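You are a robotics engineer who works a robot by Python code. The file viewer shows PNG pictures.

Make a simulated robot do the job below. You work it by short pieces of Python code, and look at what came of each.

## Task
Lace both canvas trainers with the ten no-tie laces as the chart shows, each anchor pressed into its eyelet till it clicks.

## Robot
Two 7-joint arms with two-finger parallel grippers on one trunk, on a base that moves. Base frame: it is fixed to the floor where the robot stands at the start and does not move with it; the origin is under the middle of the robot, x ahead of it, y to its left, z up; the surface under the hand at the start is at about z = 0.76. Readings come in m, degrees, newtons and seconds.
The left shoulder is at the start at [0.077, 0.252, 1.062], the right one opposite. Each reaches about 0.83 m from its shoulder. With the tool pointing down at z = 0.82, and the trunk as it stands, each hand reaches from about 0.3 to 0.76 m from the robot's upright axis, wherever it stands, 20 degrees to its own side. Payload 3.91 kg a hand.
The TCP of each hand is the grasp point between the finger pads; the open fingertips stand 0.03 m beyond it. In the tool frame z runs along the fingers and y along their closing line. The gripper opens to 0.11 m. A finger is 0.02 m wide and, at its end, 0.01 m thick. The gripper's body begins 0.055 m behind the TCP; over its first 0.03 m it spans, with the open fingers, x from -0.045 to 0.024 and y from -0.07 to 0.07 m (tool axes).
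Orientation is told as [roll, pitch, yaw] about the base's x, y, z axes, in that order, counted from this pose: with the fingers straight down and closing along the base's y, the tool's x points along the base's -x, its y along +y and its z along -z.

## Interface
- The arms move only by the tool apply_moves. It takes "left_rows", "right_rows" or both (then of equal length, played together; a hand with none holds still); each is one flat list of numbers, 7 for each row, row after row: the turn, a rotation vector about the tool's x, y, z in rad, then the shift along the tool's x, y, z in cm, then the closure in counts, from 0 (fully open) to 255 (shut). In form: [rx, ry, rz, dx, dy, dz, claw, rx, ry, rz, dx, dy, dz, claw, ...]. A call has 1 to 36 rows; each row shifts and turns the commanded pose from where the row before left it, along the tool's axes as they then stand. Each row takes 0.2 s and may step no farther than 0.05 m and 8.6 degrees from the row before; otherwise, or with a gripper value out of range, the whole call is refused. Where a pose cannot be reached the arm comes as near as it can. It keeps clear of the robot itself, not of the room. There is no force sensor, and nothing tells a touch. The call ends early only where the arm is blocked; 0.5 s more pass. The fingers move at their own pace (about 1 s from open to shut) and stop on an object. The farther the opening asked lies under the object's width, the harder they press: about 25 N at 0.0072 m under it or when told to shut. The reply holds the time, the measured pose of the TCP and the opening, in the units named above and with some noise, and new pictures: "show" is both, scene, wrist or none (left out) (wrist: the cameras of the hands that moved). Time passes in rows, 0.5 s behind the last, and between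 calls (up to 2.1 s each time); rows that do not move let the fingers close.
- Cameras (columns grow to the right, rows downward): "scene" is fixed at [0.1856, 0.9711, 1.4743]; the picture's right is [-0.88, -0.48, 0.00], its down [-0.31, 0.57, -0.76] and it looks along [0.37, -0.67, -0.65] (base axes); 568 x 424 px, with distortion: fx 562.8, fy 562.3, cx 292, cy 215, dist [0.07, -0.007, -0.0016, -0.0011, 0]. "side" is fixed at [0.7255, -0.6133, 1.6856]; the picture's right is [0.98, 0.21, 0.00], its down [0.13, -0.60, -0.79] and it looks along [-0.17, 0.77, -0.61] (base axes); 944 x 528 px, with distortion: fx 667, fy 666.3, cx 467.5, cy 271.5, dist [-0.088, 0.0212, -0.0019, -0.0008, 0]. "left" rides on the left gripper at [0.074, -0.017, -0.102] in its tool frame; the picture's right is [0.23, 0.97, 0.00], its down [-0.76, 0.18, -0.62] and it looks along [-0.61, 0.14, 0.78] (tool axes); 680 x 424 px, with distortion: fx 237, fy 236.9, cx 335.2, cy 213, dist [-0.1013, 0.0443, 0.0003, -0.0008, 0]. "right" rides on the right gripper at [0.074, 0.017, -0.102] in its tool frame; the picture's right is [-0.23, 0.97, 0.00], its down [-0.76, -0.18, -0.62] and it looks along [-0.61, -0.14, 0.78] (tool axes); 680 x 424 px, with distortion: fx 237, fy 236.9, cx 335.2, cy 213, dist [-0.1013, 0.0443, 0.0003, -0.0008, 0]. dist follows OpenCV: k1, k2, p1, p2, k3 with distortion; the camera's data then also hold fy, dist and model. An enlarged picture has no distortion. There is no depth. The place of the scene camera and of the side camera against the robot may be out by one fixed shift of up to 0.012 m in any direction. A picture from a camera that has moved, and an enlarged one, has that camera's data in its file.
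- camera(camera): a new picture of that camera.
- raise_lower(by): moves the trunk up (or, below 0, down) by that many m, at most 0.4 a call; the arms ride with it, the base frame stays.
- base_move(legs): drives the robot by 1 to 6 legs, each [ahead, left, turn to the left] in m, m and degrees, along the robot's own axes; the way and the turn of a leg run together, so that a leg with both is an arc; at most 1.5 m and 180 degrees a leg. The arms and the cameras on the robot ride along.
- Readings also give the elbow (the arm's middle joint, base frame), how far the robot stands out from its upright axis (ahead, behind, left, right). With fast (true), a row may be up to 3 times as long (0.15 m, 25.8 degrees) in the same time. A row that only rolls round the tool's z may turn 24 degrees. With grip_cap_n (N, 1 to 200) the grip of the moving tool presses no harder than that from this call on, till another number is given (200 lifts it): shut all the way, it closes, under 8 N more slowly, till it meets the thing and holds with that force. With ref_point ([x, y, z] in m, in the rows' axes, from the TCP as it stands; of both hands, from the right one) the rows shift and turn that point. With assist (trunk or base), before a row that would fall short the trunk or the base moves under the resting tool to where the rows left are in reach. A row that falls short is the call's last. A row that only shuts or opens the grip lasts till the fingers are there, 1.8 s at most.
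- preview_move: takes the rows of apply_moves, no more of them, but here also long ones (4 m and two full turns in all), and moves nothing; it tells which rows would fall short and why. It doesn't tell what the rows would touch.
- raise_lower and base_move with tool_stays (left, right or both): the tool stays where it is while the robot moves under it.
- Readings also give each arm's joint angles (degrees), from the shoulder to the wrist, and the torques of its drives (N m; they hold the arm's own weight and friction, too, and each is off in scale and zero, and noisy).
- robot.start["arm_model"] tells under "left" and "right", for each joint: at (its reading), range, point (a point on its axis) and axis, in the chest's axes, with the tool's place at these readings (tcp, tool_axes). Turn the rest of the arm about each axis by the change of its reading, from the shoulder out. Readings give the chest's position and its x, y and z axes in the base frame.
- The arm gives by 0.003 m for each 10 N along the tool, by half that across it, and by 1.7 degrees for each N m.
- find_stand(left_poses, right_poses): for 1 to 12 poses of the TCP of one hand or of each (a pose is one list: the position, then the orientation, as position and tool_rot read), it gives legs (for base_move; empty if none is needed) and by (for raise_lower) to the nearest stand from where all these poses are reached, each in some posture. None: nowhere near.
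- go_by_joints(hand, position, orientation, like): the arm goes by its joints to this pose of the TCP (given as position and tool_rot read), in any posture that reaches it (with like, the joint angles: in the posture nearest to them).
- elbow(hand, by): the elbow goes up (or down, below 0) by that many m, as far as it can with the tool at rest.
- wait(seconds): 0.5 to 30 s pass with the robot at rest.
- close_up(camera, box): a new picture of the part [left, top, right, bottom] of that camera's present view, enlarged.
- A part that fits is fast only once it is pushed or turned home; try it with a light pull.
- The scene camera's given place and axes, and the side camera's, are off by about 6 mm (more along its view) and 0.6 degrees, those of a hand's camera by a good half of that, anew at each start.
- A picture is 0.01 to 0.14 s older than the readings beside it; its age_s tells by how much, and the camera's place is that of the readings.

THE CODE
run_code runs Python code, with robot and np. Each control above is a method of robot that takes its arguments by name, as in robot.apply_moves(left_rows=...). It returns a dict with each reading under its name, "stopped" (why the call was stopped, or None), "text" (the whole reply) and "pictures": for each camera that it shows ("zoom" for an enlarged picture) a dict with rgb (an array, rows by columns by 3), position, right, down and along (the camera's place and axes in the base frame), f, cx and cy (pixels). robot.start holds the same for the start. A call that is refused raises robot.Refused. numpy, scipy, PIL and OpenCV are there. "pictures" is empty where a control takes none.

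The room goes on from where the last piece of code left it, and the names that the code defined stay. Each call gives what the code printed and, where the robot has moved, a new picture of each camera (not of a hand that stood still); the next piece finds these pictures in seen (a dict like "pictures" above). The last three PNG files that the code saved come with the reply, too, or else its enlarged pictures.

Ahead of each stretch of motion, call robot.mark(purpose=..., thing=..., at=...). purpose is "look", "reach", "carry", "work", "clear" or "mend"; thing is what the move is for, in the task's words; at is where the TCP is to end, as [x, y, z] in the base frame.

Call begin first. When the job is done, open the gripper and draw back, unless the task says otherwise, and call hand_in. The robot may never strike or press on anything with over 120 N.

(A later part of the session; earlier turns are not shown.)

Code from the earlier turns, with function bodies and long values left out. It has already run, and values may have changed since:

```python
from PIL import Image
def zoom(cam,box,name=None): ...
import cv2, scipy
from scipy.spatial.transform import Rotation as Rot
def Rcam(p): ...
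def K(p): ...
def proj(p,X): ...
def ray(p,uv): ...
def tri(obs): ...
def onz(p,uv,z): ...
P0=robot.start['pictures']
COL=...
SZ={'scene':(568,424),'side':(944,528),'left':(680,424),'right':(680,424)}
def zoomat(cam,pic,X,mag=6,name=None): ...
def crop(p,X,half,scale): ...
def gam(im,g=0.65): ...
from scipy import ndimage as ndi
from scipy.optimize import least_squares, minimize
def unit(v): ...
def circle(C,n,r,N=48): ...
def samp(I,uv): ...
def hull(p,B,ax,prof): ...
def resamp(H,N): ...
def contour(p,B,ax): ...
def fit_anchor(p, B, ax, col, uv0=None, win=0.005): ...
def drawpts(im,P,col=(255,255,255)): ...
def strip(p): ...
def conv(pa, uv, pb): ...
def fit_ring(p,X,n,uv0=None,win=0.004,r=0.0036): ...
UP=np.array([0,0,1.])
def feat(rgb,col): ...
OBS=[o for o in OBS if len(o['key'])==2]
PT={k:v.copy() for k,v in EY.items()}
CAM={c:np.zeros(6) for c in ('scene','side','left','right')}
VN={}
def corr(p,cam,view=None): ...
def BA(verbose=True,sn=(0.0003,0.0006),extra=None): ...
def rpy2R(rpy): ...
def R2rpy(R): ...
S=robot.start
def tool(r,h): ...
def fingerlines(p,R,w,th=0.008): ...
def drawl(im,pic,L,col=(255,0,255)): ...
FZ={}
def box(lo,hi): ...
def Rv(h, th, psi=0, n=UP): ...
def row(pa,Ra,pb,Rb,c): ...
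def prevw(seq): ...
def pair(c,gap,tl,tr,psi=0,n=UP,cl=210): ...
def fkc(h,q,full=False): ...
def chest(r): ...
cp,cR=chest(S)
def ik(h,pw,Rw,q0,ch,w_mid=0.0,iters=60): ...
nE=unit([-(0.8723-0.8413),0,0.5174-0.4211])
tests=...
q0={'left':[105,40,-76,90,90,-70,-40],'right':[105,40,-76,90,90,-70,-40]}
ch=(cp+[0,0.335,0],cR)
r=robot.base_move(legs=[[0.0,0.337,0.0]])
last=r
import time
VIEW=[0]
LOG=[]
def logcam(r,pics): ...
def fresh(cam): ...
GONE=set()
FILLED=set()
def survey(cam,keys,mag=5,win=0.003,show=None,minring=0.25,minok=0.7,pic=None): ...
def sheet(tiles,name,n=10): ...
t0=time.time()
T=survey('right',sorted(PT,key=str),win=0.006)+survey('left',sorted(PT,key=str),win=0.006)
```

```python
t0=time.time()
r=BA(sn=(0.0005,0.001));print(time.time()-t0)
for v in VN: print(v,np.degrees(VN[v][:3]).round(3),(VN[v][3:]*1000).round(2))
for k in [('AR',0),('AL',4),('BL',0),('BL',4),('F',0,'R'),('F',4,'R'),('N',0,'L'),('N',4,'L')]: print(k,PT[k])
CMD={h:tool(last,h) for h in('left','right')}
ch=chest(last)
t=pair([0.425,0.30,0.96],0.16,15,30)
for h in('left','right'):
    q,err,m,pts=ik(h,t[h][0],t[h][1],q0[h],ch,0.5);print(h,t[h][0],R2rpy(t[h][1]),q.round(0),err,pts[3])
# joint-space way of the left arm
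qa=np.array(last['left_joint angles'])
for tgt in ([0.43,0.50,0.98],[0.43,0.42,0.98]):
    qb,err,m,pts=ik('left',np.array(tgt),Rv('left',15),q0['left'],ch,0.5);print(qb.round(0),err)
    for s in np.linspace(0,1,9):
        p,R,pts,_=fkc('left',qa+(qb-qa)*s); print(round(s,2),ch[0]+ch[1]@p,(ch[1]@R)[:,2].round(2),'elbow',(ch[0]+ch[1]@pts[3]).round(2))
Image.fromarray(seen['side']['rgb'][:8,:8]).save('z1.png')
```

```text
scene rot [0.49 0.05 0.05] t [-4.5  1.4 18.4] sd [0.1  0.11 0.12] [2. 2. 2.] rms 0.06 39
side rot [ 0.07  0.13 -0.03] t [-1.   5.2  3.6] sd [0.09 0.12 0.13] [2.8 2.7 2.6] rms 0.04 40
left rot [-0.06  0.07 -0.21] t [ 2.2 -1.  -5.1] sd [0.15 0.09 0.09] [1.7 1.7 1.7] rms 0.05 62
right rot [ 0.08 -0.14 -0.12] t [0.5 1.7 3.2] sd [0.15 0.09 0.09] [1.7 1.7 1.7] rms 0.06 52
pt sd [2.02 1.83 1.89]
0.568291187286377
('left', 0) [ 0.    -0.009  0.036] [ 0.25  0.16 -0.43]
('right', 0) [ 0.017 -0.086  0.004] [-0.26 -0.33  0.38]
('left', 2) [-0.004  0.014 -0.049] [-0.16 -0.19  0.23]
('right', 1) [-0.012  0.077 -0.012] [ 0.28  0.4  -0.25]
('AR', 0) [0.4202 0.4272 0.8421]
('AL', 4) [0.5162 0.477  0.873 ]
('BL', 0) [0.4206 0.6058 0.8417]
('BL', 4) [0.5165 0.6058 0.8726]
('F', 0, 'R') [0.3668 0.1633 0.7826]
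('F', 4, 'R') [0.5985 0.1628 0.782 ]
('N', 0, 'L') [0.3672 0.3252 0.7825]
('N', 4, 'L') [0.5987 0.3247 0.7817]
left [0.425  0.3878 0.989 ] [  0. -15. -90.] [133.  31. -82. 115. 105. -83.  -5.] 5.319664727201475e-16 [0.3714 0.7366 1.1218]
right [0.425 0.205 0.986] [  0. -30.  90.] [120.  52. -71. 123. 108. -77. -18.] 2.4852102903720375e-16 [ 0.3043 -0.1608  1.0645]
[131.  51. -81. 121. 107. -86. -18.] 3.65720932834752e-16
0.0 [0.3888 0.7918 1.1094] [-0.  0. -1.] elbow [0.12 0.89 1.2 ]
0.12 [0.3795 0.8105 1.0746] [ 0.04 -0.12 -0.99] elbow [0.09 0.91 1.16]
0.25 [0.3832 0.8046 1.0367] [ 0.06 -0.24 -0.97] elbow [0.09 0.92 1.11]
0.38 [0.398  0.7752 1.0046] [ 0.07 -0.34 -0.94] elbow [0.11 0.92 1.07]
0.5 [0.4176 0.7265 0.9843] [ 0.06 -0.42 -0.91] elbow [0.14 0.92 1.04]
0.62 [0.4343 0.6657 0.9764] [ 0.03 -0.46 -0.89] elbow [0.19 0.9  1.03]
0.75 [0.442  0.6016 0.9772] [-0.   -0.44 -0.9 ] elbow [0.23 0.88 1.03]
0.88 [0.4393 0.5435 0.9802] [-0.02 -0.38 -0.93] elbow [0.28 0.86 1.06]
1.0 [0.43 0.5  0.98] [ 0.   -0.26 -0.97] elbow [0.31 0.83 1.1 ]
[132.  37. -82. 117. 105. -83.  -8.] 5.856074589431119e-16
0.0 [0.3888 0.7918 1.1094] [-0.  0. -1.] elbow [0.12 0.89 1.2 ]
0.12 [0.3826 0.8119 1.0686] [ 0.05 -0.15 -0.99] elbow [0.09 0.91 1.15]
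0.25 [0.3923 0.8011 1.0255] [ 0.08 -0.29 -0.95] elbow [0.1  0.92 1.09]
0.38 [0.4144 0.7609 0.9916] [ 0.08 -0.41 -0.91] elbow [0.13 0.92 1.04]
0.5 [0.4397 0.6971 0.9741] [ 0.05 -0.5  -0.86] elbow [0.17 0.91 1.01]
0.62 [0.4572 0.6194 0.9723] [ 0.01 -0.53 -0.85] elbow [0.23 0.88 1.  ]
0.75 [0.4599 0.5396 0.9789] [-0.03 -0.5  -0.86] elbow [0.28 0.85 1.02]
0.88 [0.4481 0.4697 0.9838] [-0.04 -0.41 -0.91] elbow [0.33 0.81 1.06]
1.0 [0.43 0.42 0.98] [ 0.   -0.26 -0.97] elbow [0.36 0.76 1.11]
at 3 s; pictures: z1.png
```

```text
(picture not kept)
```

```python
from scipy.spatial.transform import Slerp
H2=('left','right')
def cnt(w): return int(round(255*(1-w/0.11)))
CL={'left':0,'right':0}
def send(seq,show='none',**kw):
    # seq: list of {hand:(p,R,count)}
    global last
    hs=[h for h in H2 if h in seq[0]]; rows={}
    for h in hs:
        p,R=CMD[h]; rr=[]
        for s in seq:
            rr+=row(p,R,s[h][0],s[h][1],s[h][2]); p,R=s[h][:2]
        rows[h+'_rows']=[float(v) if i%7!=6 else int(round(v)) for i,v in enumerate(rr)]
    if kw.pop('preview',False):
        return robot.preview_move(**rows)
    r=robot.apply_moves(**rows,show=show,**kw); last=r
    for h in hs: CMD[h]=seq[-1][h][:2]; CL[h]=seq[-1][h][2]
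    if r['stopped']: print('STOPPED',r['stopped']); print(r['text'])
    report(r); return r
def report(r):
    s='t%.1f '%r['time_s']
    for h in H2:
        p,R=tool(r,h); s+=f"{h[0]}: dp{((p-CMD[h][0])*1000).round(1)} dr{np.degrees(Rot.from_matrix(R@CMD[h][1].T).as_rotvec()).round(1)} w{r[h+'_width']*1000:.1f} elz{r[h+'_elbow'][2]:.2f} | "
    print(s)
def ease(n): 
    s=np.arange(1,n+1)/n; return 0.35*s+0.65*(3*s**2-2*s**3)
def timed(f,vmax=0.042,wmax=8.0,nmin=2):
    # f(s) -> {hand:(p,R,count)}, s in 0..1 ; evenly paced by the faster hand
    ss=np.linspace(0,1,121); F=[f(s) for s in ss]; d=[0]
    for a,b in zip(F[:-1],F[1:]):
        d.append(d[-1]+max(max(np.linalg.norm(a[h][0]-b[h][0])/vmax,np.degrees(Rot.from_matrix(a[h][1].T@b[h][1]).magnitude())/wmax) for h in a)+1e-9)
    n=max(nmin,int(np.ceil(d[-1]*1.33)))
    return [f(float(np.interp(e*d[-1],d,ss))) for e in ease(n)]
def slerp(Ra,Rb,s): return Ra@Rot.from_rotvec(Rot.from_matrix(Ra.T@Rb).as_rotvec()*s).as_matrix()
def line(tg,**kw):
    a={h:CMD[h] for h in tg}
    return timed(lambda s:{h:(a[h][0]+(tg[h][0]-a[h][0])*s,slerp(a[h][1],tg[h][1],s),tg[h][2]) for h in tg},**kw)
def hold(h,B,th,psi=0,n=UP,a=None,c=0.0015):
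    # TCP pose that has the finger's low corner a outside the anchor's axis and c above its underside
    if a is None: a=np.interp(th,[5,15,30,38],[0.0095,0.0085,0.0055,0.005])
    R=Rv(h,th,psi,n); o=Rv(h,0,psi,n)[:,0]
    return B+o*a+unit(n)*c-0.01*R[:,0]-0.03*R[:,2],R
pR,RR=hold('right',PT[('F',1,'R')],30,0)
tgt=pR+[0,-0.035,0.10]
robot.mark(purpose='reach',thing='first blue lace, right anchor',at=list(map(float,pR)))
seq=line({'right':(tgt,RR,cnt(0.028))}); print(len(seq),send(seq,preview=True)['text'])
r=send(seq)
print(r['right_joint angles'])
```

```text
16 every row is in reach
t6.9 l: dp[ 1.2 -1.8  2.3] dr[0. 0. 0.] w110.1 elz1.20 | r: dp[-1.  -1.2  0.1] dr[ 0.3 -0.  -0.1] w28.4 elz1.01 | 
[98.4, 66.0, -58.5, 124.3, 104.2, -78.0, -34.3]
at 7 s; pictures: scene, right, side
```

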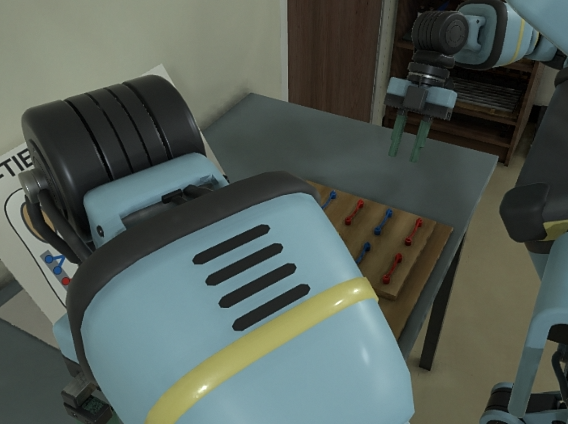

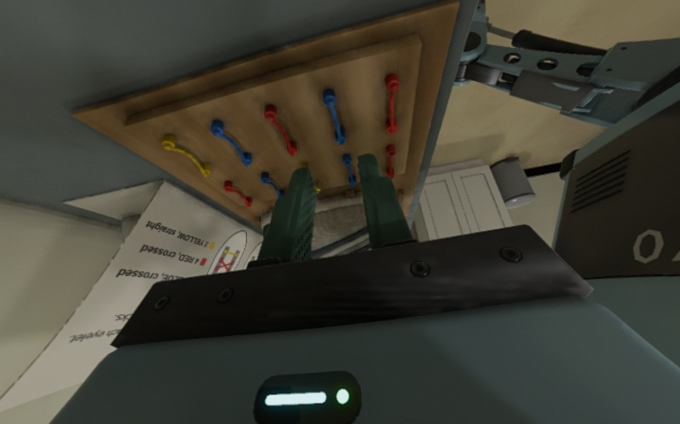

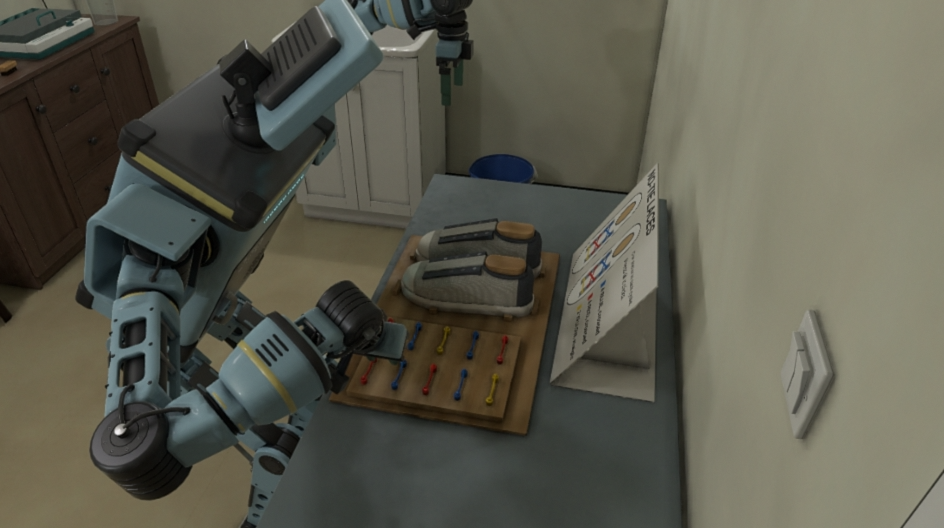

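```python
logcam(last,seen)
T=survey('right',[k for k in sorted(PT,key=str) if len(k)==3],win=0.006)
tg=np.array([0.426,0.36,0.975]); RL=Rv('left',15)
qb,err,m,pts=ik('left',tg,RL,[115,30,-88,115,85,-75,0],chest(last),0.0);print(qb.round(0),err,pts[3])
pL,_=hold('left',PT[('F',1,'L')],15,0)
robot.mark(purpose='reach',thing='first blue lace, left anchor',at=list(map(float,pL)))
r=robot.go_by_joints(hand='left',position=list(map(float,tg)),orientation=list(map(float,R2rpy(RL))),like=list(map(float,qb)));print(r['text'])
last=r; CMD['left']=(tg,RL); report(r)
pic=fresh('left'); logcam(r,{'left':pic})
T+=survey('left',sorted(PT,key=str),win=0.007)
sheet(T,'z1.png')
```

```text
right view 3 good 17 of 20
[128.  26. -79. 113. 101. -86.  -2.] 4.52172233015362e-16 [0.3872 0.7089 1.096 ]
time_s: 11.2
left_position: [0.4252, 0.3593, 0.9742]
left_tool_rot: [0.1, -15.0, -90.0]
left_width: 0.1101
left_joint angles: [125.9, 26.0, -76.9, 113.1, 99.3, -87.0, -1.6]
left_joint torques: [16.33, 1.87, 7.02, 0.03, -0.01, 0.52, -0.02]
left_elbow: [0.3862, 0.7051, 1.0883]
right_position: [0.4239, 0.1153, 0.9154]
right_tool_rot: [0.1, -30.2, 89.8]
right_width: 0.0284
right_joint angles: [98.3, 65.9, -58.6, 124.4, 104.0, -77.9, -34.0]
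right_joint torques: [8.44, 4.18, 8.39, 0.87, 0.32, 0.48, -0.02]
right_elbow: [0.229, -0.2122, 1.0118]
trunk travel left (down, up): [-0.325, 0.189]
robot x, y, heading: [0.0037, 0.3369, 0.0]
stands out: [0.496, 0.311, 0.437, 0.62]
chest position: [0.0611, 0.3353, 1.0725]
chest axes: [[0.8458, -0.0004, -0.5335], [0.0005, 1.0, 0.0], [0.5335, -0.0002, 0.8458]]
t11.2 l: dp[-0.8 -0.7 -0.8] dr[-0.  -0.1  0. ] w110.1 elz1.09 | r: dp[-0.8 -1.1  0.2] dr[ 0.2  0.1 -0.1] w28.4 elz1.01 | 
left view 4 good 22 of 24
at 11 s; pictures: scene, left, side, z1.png
```

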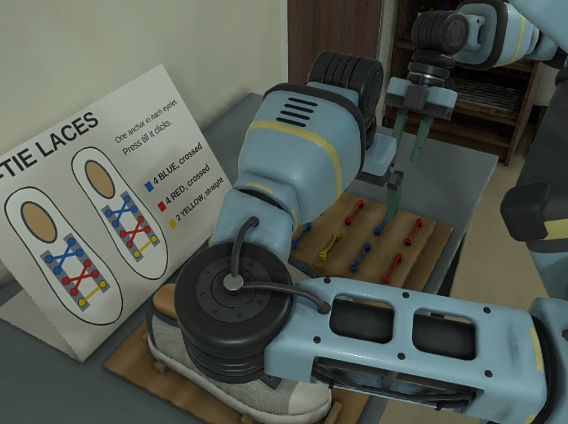

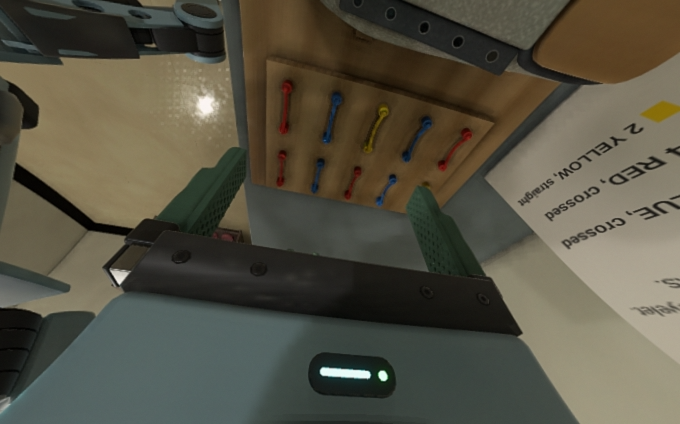

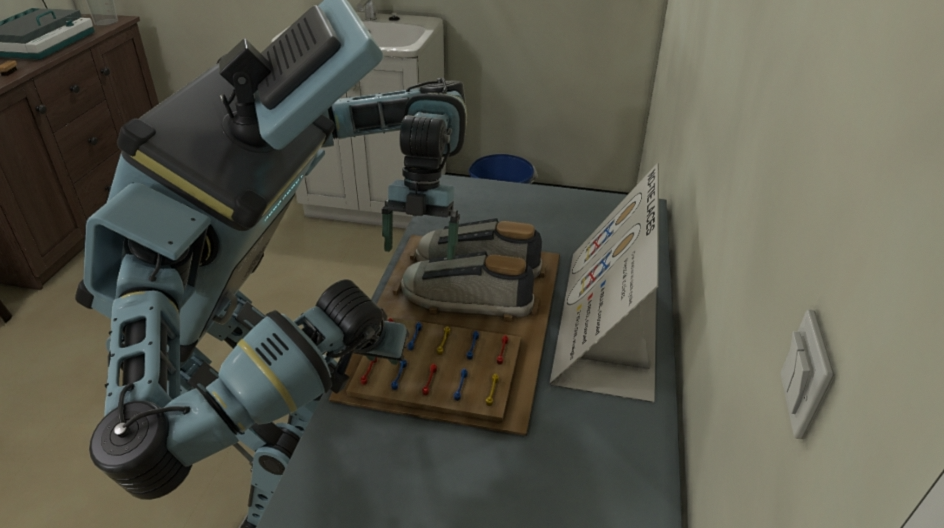

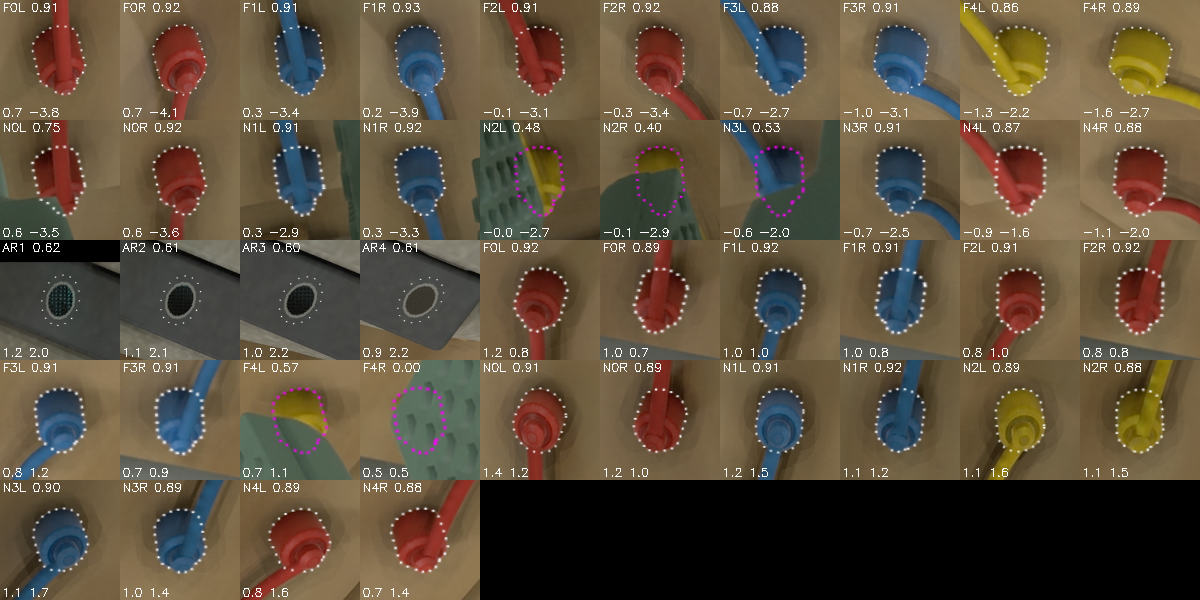

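```python
r=BA(sn=(0.0005,0.001))
for v in VN: print(v,np.degrees(VN[v][:3]).round(3),(VN[v][3:]*1000).round(2))
for k in [('AR',0),('AL',4),('BL',0),('BL',4),('F',0,'R'),('F',4,'R'),('N',0,'L'),('N',4,'L')]: print(k,PT[k])
for l in LOG: print(l[0],l[1],l[2][0],l[2][2])
NOMT={'left':np.array([0.0737,-0.017,-0.1023]),'right':np.array([0.0737,0.017,-0.1023])}
_r=np.array([[0.2262,0.9741,0],[-0.7614,0.1768,-0.6237],[-0.6075,0.1411,0.7817]])
U,_,Vt=np.linalg.svd(_r);_r=U@Vt
NOMR={'left':_r,'right':np.diag([-1,1,1])@_r@np.diag([1,-1,1])}
def toolpic(z,h):
    # the picture's camera in the tool frame
    q=dict(z); q['position']=NOMT[h].copy(); q['right'],q['down'],q['along']=NOMR[h]; return corr(q,h)
zr=zoom('right',[275,140,400,218]); 
ims=[]
for z,h,w in((zr,'right',0.0284),(FZ['right','right',-1],'right',0.1098),(FZ['right','right',1],'right',0.1098),(FZ['left','left',-1],'left',0.1101),(FZ['left','left',1],'left',0.1101)):
    im=gam(z['rgb']).copy(); drawl(im,toolpic(z,h),fingerlines(np.zeros(3),np.eye(3),w)); ims.append(im[:423])
ims.append(ims[0]*0)
Image.fromarray(np.vstack([np.hstack(ims[i:i+2]) for i in(0,2,4)])).save('z1.png')
```

```text
scene rot [ 0.49 -0.03  0.21] t [-3.   1.4 19.9] sd [0.05 0.06 0.06] [1.  1.2 1.4] rms 0.05 39
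side rot [ 0.12  0.27 -0.14] t [-4.1  8.3  2. ] sd [0.06 0.07 0.06] [1.6 1.6 2. ] rms 0.05 40
left rot [-0.21  0.11 -0.17] t [ 0.7 -2.6 -4.2] sd [0.06 0.06 0.06] [0.5 1.1 0.9] rms 0.05 84
right rot [-0.01 -0.08 -0.  ] t [-1.5  1.1  4.7] sd [0.06 0.07 0.06] [0.5 1.1 0.9] rms 0.07 69
pt sd [0.51 0.46 1.19]
('left', 0) [-0.004 -0.038  0.05 ] [ 0.01  0.24 -0.59]
('right', 0) [ 0.027 -0.097 -0.025] [-0.47 -0.66  0.47]
('left', 2) [-0.025 -0.023 -0.043] [-0.17  0.26 -0.06]
('right', 1) [-0.028  0.077 -0.027] [ 0.4   0.19 -0.32]
('left', 4) [ 0.015  0.067 -0.017] [ 0.18 -0.61  0.48]
('right', 3) [-0.     0.015  0.052] [0.01 0.51 0.04]
('AR', 0) [0.4209 0.4258 0.8405]
('AL', 4) [0.5169 0.4755 0.8717]
('BL', 0) [0.4214 0.6046 0.8404]
('BL', 4) [0.5173 0.6044 0.8715]
('F', 0, 'R') [0.3674 0.1618 0.7804]
('F', 4, 'R') [0.5992 0.1612 0.7804]
('N', 0, 'L') [0.3679 0.3238 0.7804]
('N', 4, 'L') [0.5996 0.3232 0.7804]
left [ 0.0731 -0.0161 -0.1023] [0.2256 0.9742 0.0009] [-0.6072  0.1399  0.7821]
right [ 0.0732  0.0183 -0.1031] [-0.2257  0.9742 -0.0021] [-0.6091 -0.1394  0.7808]
left [ 0.0734 -0.0174 -0.1037] [0.2256 0.9742 0.0007] [-0.6071  0.14    0.7822]
right [ 0.0742  0.0174 -0.1012] [-0.2285  0.9735 -0.0004] [-0.6069 -0.1421  0.7819]
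left [ 0.0749 -0.0164 -0.1015] [ 0.2278  0.9737 -0.0018] [-0.6054  0.1431  0.7829]
right [ 0.0755  0.0182 -0.1012] [-0.2275  0.9738  0.0025] [-0.6055 -0.1435  0.7828]
left [ 0.0732 -0.0153 -0.1037] [0.2243 0.9745 0.0028] [-0.6097  0.1381  0.7805]
at 11 s; pictures: z1.png
```

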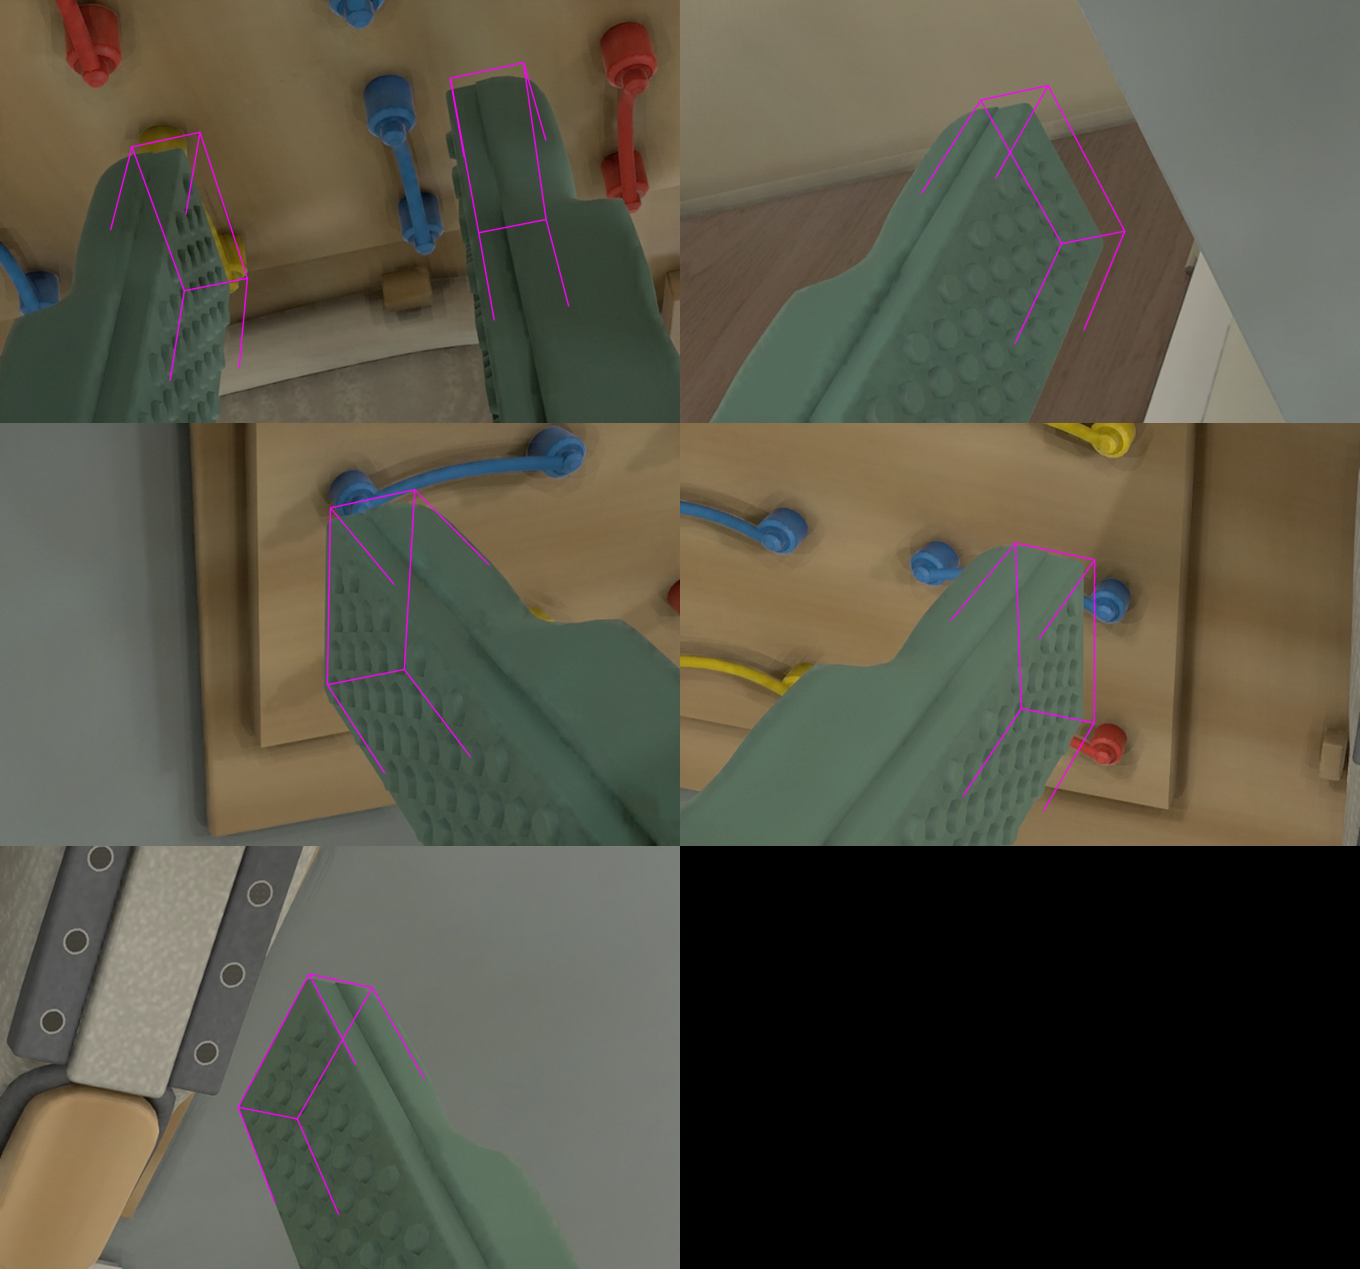

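```python
def green(rgb):
    f=ndi.gaussian_filter(rgb.astype(float),(0.7,0.7,0)); r,g,b=f[...,0],f[...,1],f[...,2]
    return np.clip(((g-r)/(g+r+4)-0.06)/0.14,0,1)*np.clip(((g-b)/(g+b+4)-0.0)/0.06,0,1)
FG=np.array([0.01,0.03,0.0])  # half width, tip z, face offset
def fline(kind,s,w,g):
    a,zt,dw=g; y=s*(w/2+dw)
    if kind=='A': return np.array([-a*0.75,y,zt]),np.array([a*0.75,y,zt])
    if kind=='B': return np.array([-a,y,zt-0.002]),np.array([-a,y,zt-0.016])
    if kind=='C': return np.array([a,y+s*0.001,zt]),np.array([a,y+s*0.0028,zt])
FOBS=[]
def finger_edges(z,h,s,w,kinds,im=None,rng=0.003):
    q=toolpic(z,h); G=green(z['rgb']); out=[]
    inside=proj(q,[0,s*(w/2+0.005),0.012])[0]
    for kind in kinds:
        A,B=fline(kind,s,w,FG); a,b=proj(q,[A,B]); sc=z['f']/((A-q['position'])@q['along'])
        n=unit([(b-a)[1],-(b-a)[0]]); n*=np.sign(n@(a-inside))
        for t in np.linspace(0,1,8 if kind!='C' else 4):
            c=a+(b-a)*t; tt=np.arange(-rng*sc,rng*sc,0.25); pr=samp(G,c+tt[:,None]*n)
            d=ndi.gaussian_filter1d(pr,3,order=1); i=np.argmin(d)
            if i<12 or i>len(tt)-13 or pr[i-12]-pr[i+12]<0.5: continue
            u=c+tt[i]*n; qq=dict(z); qq['right'],qq['down'],qq['along']=np.eye(3)
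            out.append((h,kind,s,w,ray(qq,u)))
            if im is not None: drawpts(im,[u],(255,255,0))
    return out
ims=[]
for z,h,w,ss,kinds in((zr,'right',0.0284,(-1,1),'C'),(FZ['right','right',-1],'right',0.1099,(-1,),'ABC'),(FZ['right','right',1],'right',0.1099,(1,),'ABC'),(FZ['left','left',-1],'left',0.1101,(-1,),'ABC'),(FZ['left','left',1],'left',0.1101,(1,),'ABC')):
    im=gam(z['rgb']).copy()
    for s in ss: FOBS+=finger_edges(z,h,s,w,kinds,im)
    if z is zr: FOBS+=finger_edges(z,h,-1,w,'B',im)
    ims.append(im[:423])
def fres(cams,g):
    out=[]
    for h,kind,s,w,v in FOBS:
        d=cams[h]; o=NOMT[h]+NOMR[h].T@d[3:]; vv=NOMR[h].T@(RC[h]@v)
        A,B=fline(kind,s,w,g); n=np.cross(B-A,vv); out.append(n@(A-o)/np.linalg.norm(n))
    return np.array(out)
RC={}
def fres2(cams,g):
    for h in H2: RC[h]=Rot.from_rotvec(cams[h][:3]).as_matrix()
    return fres(cams,g)
def solve_f():
    def f(x):
        cams={'left':x[:6],'right':x[6:12]}
        r=fres2(cams,x[12:])/0.0002; r=r/(1+(r/1.5)**2)**0.25
        sd=np.r_[[0.001]*3,0.0005,0.001,0.001]
        return np.r_[r,(x[:6]-CAM['left'])/sd,(x[6:12]-CAM['right'])/sd,(x[12:]-[0.01,0.03,0])/[0.001,0.002,0.001]]
    o=least_squares(f,np.r_[CAM['left'],CAM['right'],FG],x_scale=0.001); return o.x,np.sqrt(np.diag(np.linalg.inv(o.jac.T@o.jac)))
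x,sd=solve_f(); print(np.degrees(x[:3]),x[3:6]*1000,np.degrees(x[6:9]),x[9:12]*1000,x[12:]*1000,sd*1000)
rr=fres2({'left':x[:6],'right':x[6:12]},x[12:])*1000
import itertools
for k,g in itertools.groupby(zip(FOBS,rr),key=lambda t:t[0][:4]): print(k,np.round([t[1] for t in g],2))
ims.append(ims[0]*0)
Image.fromarray(np.vstack([np.hstack(ims[i:i+2]) for i in(0,2,4)])).save('z1.png')
```

```text
[-0.217   0.1322 -0.1679] [ 1.2393 -2.3885 -4.9544] [-0.0007 -0.0398  0.0379] [-0.3773  0.0768  4.9442] [ 9.5663 29.6479  0.7848] [0.9874 0.939  0.7799 0.1749 0.4693 0.5652 0.989  0.9397 0.8919 0.168  0.454  0.5793 0.0701 0.7711 0.1418]
('right', 'C', -1, 0.0284) [-0.1]
('right', 'C', 1, 0.0284) [0.09 0.09 0.09]
('right', 'B', -1, 0.0284) [ 0.24  0.03  0.04 -0.24  0.06  0.04  0.05 -0.11]
('right', 'B', -1, 0.1099) [ 0.02  0.03  0.02  0.03  0.01 -0.   -0.02]
('right', 'C', -1, 0.1099) [-0.21]
('right', 'A', 1, 0.1099) [-0.02  0.01 -0.01 -0.03 -0.01 -0.05 -0.03 -0.02]
('right', 'B', 1, 0.1099) [-0.01 -0.04 -0.02 -0.02  0.02 -0.03 -0.01 -0.04]
('right', 'C', 1, 0.1099) [-0.11 -0.08 -0.06 -0.06]
('left', 'A', -1, 0.1101) [-0.01]
('left', 'B', -1, 0.1101) [ 0.08 -0.14]
('left', 'C', -1, 0.1101) [-0.01  0.02  0.02]
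('left', 'A', 1, 0.1101) [0.03 0.02 0.02 0.02]
('left', 'B', 1, 0.1101) [0.05 0.02 0.05 0.02 0.05 0.08]
('left', 'C', 1, 0.1101) [-0.04 -0.01 -0.04 -0.04]
at 11 s; pictures: z1.png
```

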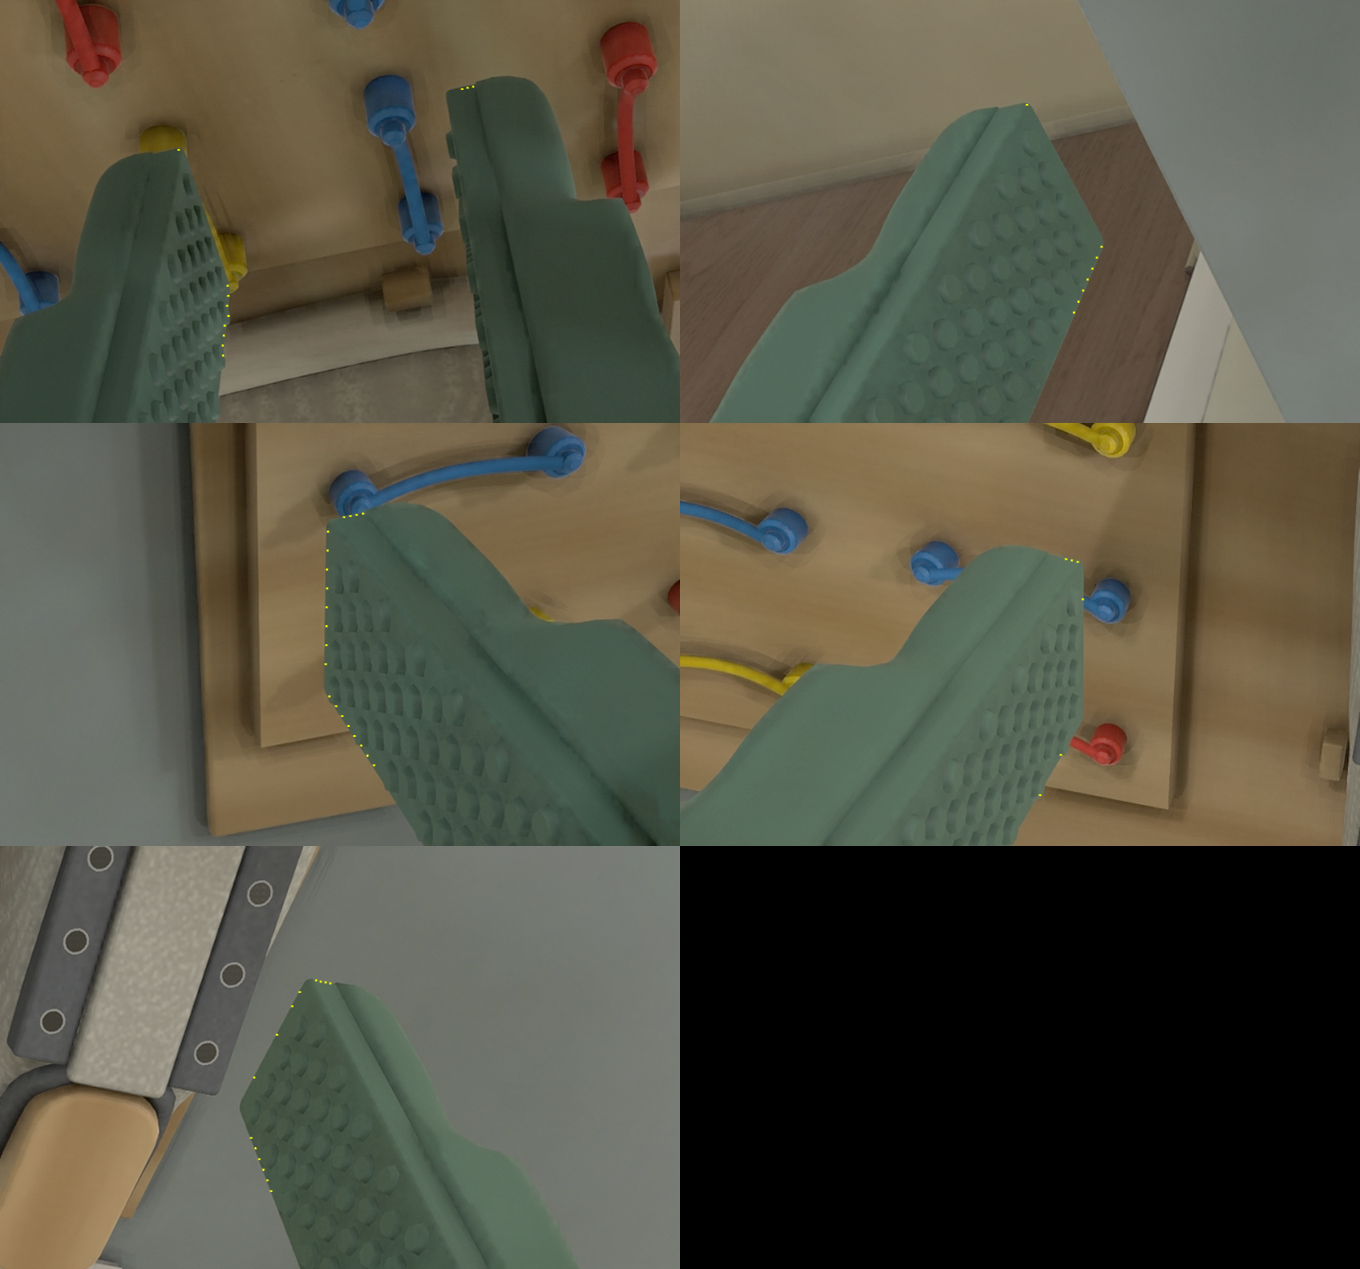

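```python
CAM['left']=x[:6].copy();CAM['right']=x[6:12].copy();FG=x[12:].copy()
FOBS=[]
for z,h,w,ss,kinds in((zr,'right',0.0284,(-1,1),'C'),(FZ['right','right',-1],'right',0.1099,(-1,),'ABC'),(FZ['right','right',1],'right',0.1099,(1,),'ABC'),(FZ['left','left',-1],'left',0.1101,(-1,),'ABC'),(FZ['left','left',1],'left',0.1101,(1,),'ABC')):
    for s in ss: FOBS+=finger_edges(z,h,s,w,kinds,None,0.001)
FOBS+=finger_edges(zr,'right',-1,0.0284,'B',None,0.001)
x,sd=solve_f(); FG=x[12:].copy(); print(len(FOBS),FG*1000)
def extra(pts,cams):
    r=fres2(cams,FG)/0.00025; return r/(1+(r/1.5)**2)**0.25
r=BA(sn=(0.0005,0.001),extra=extra)
for k in [('AR',0),('BL',4),('F',1,'R'),('F',1,'L')]: print(k,PT[k])
TH={'left':15,'right':30}
def grasp_poses(lace,psi,up=0.0,w=0.028):
    return {h:hold(h,PT[lace+(h[0].upper(),)]+UP*up,TH[h],psi)+(cnt(w),) for h in H2}
def bez(ctrl,s):
    P=np.array(ctrl,float)
    while len(P)>1: P=P[:-1]*(1-s)+P[1:]*s
    return P[0]
g=grasp_poses(('F',1),10,up=0.02)
a=dict(CMD)
def f(s): return {h:(bez([a[h][0],g[h][0]+[0,0.012 if h=='left' else -0.012,0.08 if h=='left' else 0.05],g[h][0]],s),slerp(a[h][1],g[h][1],min(1,s*1.3)),g[h][2]) for h in H2}
seq=timed(f,vmax=0.035); print(len(seq),send(seq,preview=True)['text'])
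robot.mark(purpose='reach',thing='first blue lace',at=list(map(float,g['left'][0]-UP*0.02)))
r=send(seq)
```

```text
77 [ 9.5755 29.4671  0.7383]
scene rot [ 0.44 -0.02  0.23] t [-3.3  1.4 19.1] sd [0.05 0.05 0.05] [0.7 0.7 0.7] rms 0.05 39
side rot [ 0.15  0.28 -0.12] t [-4.4  8.8  2.4] sd [0.06 0.06 0.05] [1.4 1.3 1.1] rms 0.05 40
left rot [-0.2   0.13 -0.14] t [ 1.3 -2.3 -4.6] sd [0.05 0.05 0.04] [0.2 0.2 0.2] rms 0.05 84
right rot [-0.   -0.06  0.04] t [-0.3  0.1  5. ] sd [0.06 0.06 0.04] [0.2 0.2 0.1] rms 0.07 69
pt sd [0.33 0.32 0.41]
('AR', 0) [0.4205 0.4266 0.8402]
('BL', 4) [0.5171 0.6053 0.8713]
('F', 1, 'R') [0.4248 0.1625 0.7802]
('F', 1, 'L') [0.425  0.2197 0.7803]
8 every row is in reach
t13.3 l: dp[-1.3 -0.5  0. ] dr[-0.1  0.1 -0.2] w28.2 elz1.03 | r: dp[-1.2  0.4  0.1] dr[0.1 0.1 0.2] w28.4 elz0.97 |
at 13 s; pictures: scene, right, left, side
```

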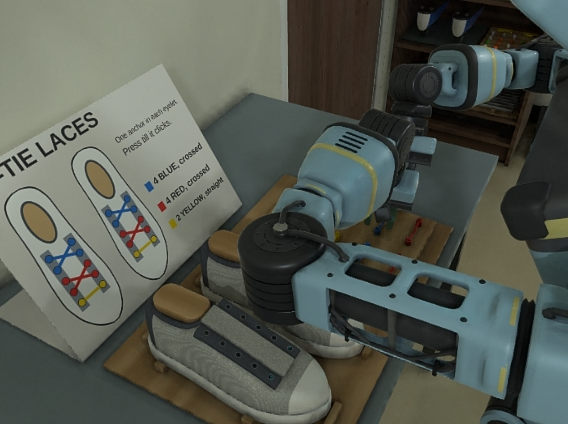

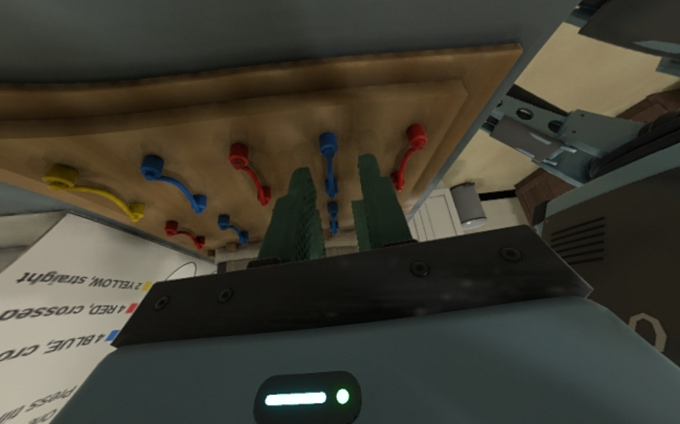

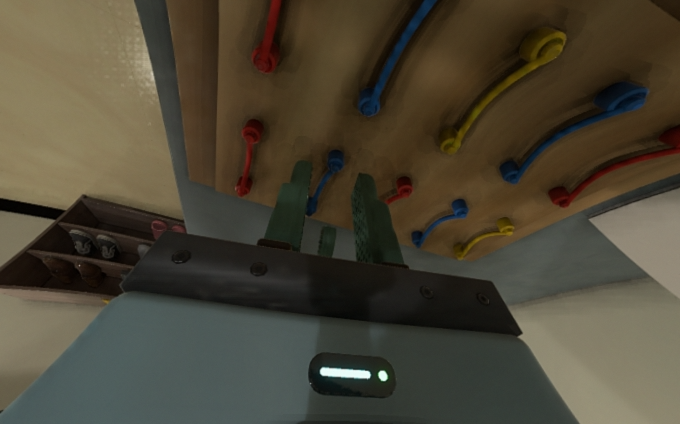

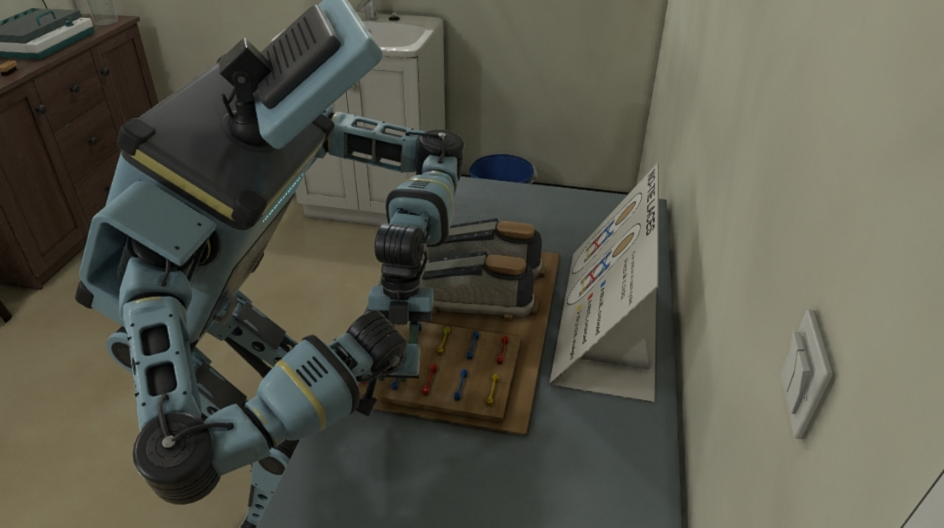

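```python
def pnp(obs,cam):
    # pose correction of one view against the map; returns the tool's true pose
    pic=obs[0]['pic']; Rs=np.array([Rcam(o['pic']) for o in obs]); Ps=np.array([o['pic']['position'] for o in obs])
    nn=np.array([(lambda v:v[:2]/v[2])(Rcam(o['pic'])@ray(o['pic'],o['uv'])) for o in obs]); X=np.array([o.get('X',PT.get(o['key'])) for o in obs])
    sg=np.array([0.0001 if len(o['key'])==2 else 0.0002 for o in obs])
    def r0(x):
        d=CAM[cam]+x; c=np.einsum('nij,nj->ni',Rs,X-Ps)-d[3:]; c=Rot.from_rotvec(d[:3]).inv().apply(c)
        return (c[:,:2]-nn*c[:,2:])/np.sqrt(1+(nn**2).sum(1))[:,None]**0.5
    def f(x):
        r=(r0(x)/sg[:,None]).ravel(); r=r/(1+(r/2.5)**2)**0.25
        return np.r_[r,x/np.r_[[0.0015]*3,[0.0008]*3]]
    o=least_squares(f,np.zeros(6),x_scale=0.001)
    return o.x,np.sqrt((r0(o.x)**2).mean())*1000
def toolfrom(pic,cam,x):
    # the camera is at nominal+CAM in the tool frame; its true pose is given+CAM+x
    VN[cam,'tmp']=x; q=corr(pic,cam,'tmp'); del VN[cam,'tmp']; t=toolpic(pic,cam)
    R=Rcam(q).T@Rcam(t); return q['position']-R@t['position'],R
TRUE={};VX={}
def locate(h,keys,**kw):
    n0=len(OBS); T=survey(h,keys,**kw); obs=OBS[n0:]
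    x,rms=pnp(obs,h); VX[h]=x; p,R=toolfrom(obs[0]['pic'],h,x); TRUE[h]=(p,R)
    pr,Rr=tool(last,h)
    print(f"  {h}: rms {rms:.2f} view {np.degrees(x[:3]).round(2)} {(x[3:]*1000).round(1)} true-cmd {((p-CMD[h][0])*1000).round(1)} {np.degrees(Rot.from_matrix(R@CMD[h][1].T).as_rotvec()).round(2)} true-read {((p-pr)*1000).round(1)}")
    return T
TK=[k for k in sorted(PT,key=str) if len(k)==3]
logcam(last,seen)
T=locate('left',TK)+locate('right',TK)
sheet(T,'z1.png')
zl=zoom('left',[275,135,400,213],'z2.png'); zr=zoom('right',[275,120,400,198],'z3.png')
FOBS+=finger_edges(zl,'left',-1,0.0282,'C',None,0.001)+finger_edges(zl,'left',1,0.0282,'BC',None,0.001)
```

```text
left view 5 good 15 of 17
  left: rms 0.06 view [ 0.05 -0.01 -0.02] [ 0.6  0.3 -0.1] true-cmd [-0.6  0.2  0.1] [-0.22  0.11 -0.13] true-read [0.7 0.7 0.1]
right view 6 good 15 of 20
  right: rms 0.08 view [0.05 0.06 0.04] [ 1.  -0.4  0.5] true-cmd [-1.8 -0.2  0.7] [0.03 0.16 0.19] true-read [-0.6 -0.6  0.6]
at 13 s; pictures: z1.png, z2.png, z3.png
```

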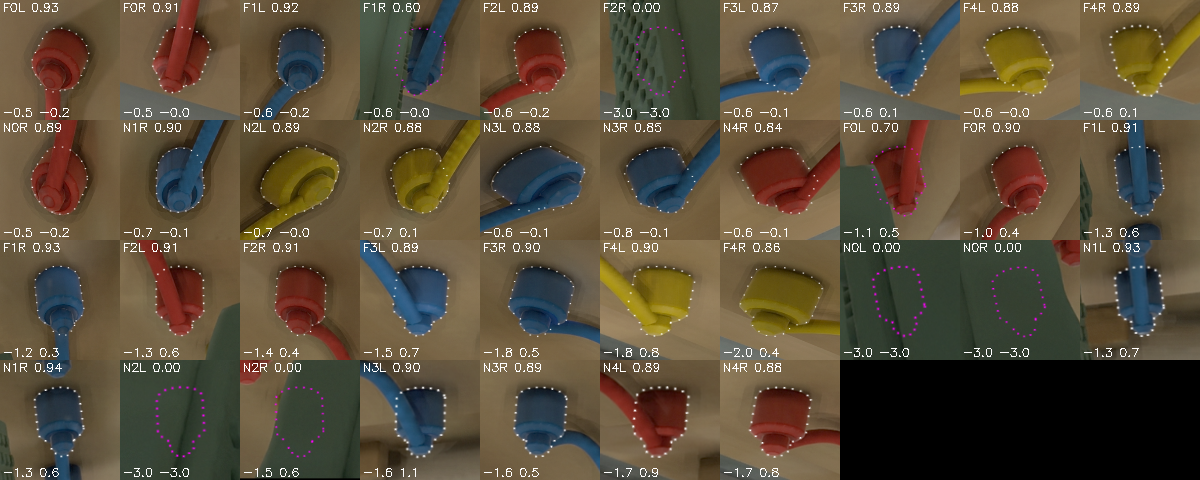

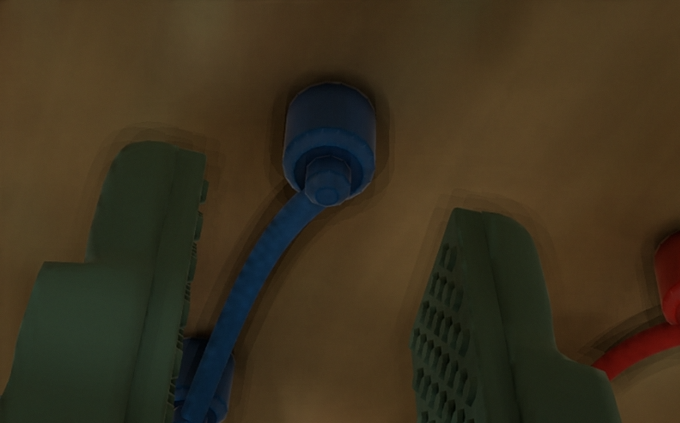

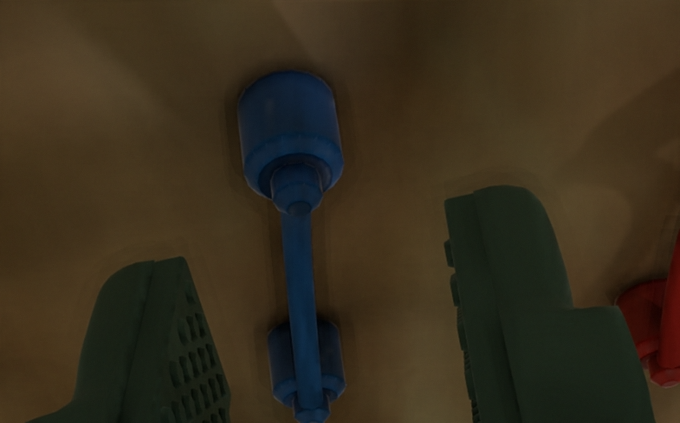

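```python
r=BA(sn=(0.0006,0.001),extra=extra)
def rebase():
    for h in H2:
        v=max(o['view'] for o in OBS if o['cam']==h); obs=[o for o in OBS if o['cam']==h and o['view']==v]
        x,rms=pnp(obs,h); VX[h]=x; TRUE[h]=toolfrom(obs[0]['pic'],h,x)
        print(h,'rebase',((TRUE[h][0]-CMD[h][0])*1000).round(1)); CMD[h]=TRUE[h]
rebase()
g=grasp_poses(('F',1),10,up=0.0,w=0.022)
robot.mark(purpose='reach',thing='first blue lace',at=list(map(float,g['left'][0])))
seq=line(g,vmax=0.008)
seq+=[{h:g[h][:2]+(cnt(0.022),) for h in H2},{h:g[h][:2]+(255,) for h in H2}]
r=send(seq)
zl=zoom('left',[290,140,385,200],'z2.png'); zr=zoom('right',[285,135,380,195],'z3.png')
for n in('z2.png','z3.png'): Image.fromarray(gam(np.array(Image.open(n)))).save(n)
```

```text
scene rot [ 0.44 -0.02  0.23] t [-3.3  1.4 19. ] sd [0.04 0.05 0.05] [0.8 0.7 0.8] rms 0.05 39
side rot [ 0.16  0.29 -0.13] t [-4.4  8.8  2.2] sd [0.05 0.06 0.05] [1.4 1.2 1.1] rms 0.05 40
left rot [-0.19  0.13 -0.14] t [ 1.3 -2.3 -4.7] sd [0.05 0.05 0.04] [0.2 0.2 0.2] rms 0.05 99
right rot [ 0.01 -0.04  0.06] t [-0.4  0.1  5. ] sd [0.05 0.06 0.04] [0.2 0.1 0.1] rms 0.06 84
pt sd [0.31 0.3  0.37]
left rebase [-0.6  0.2  0.1]
right rebase [-1.7 -0.3  0.8]
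t15.2 l: dp[ 0.   1.7 -0.4] dr[ 0.2 -0.2  0.3] w11.0 elz1.01 | r: dp[-0.9 -0.5 -1.8] dr[-0.3 -0.1 -0.2] w11.0 elz0.97 |
at 16 s; pictures: scene, right, left, side, z2.png, z3.png
```

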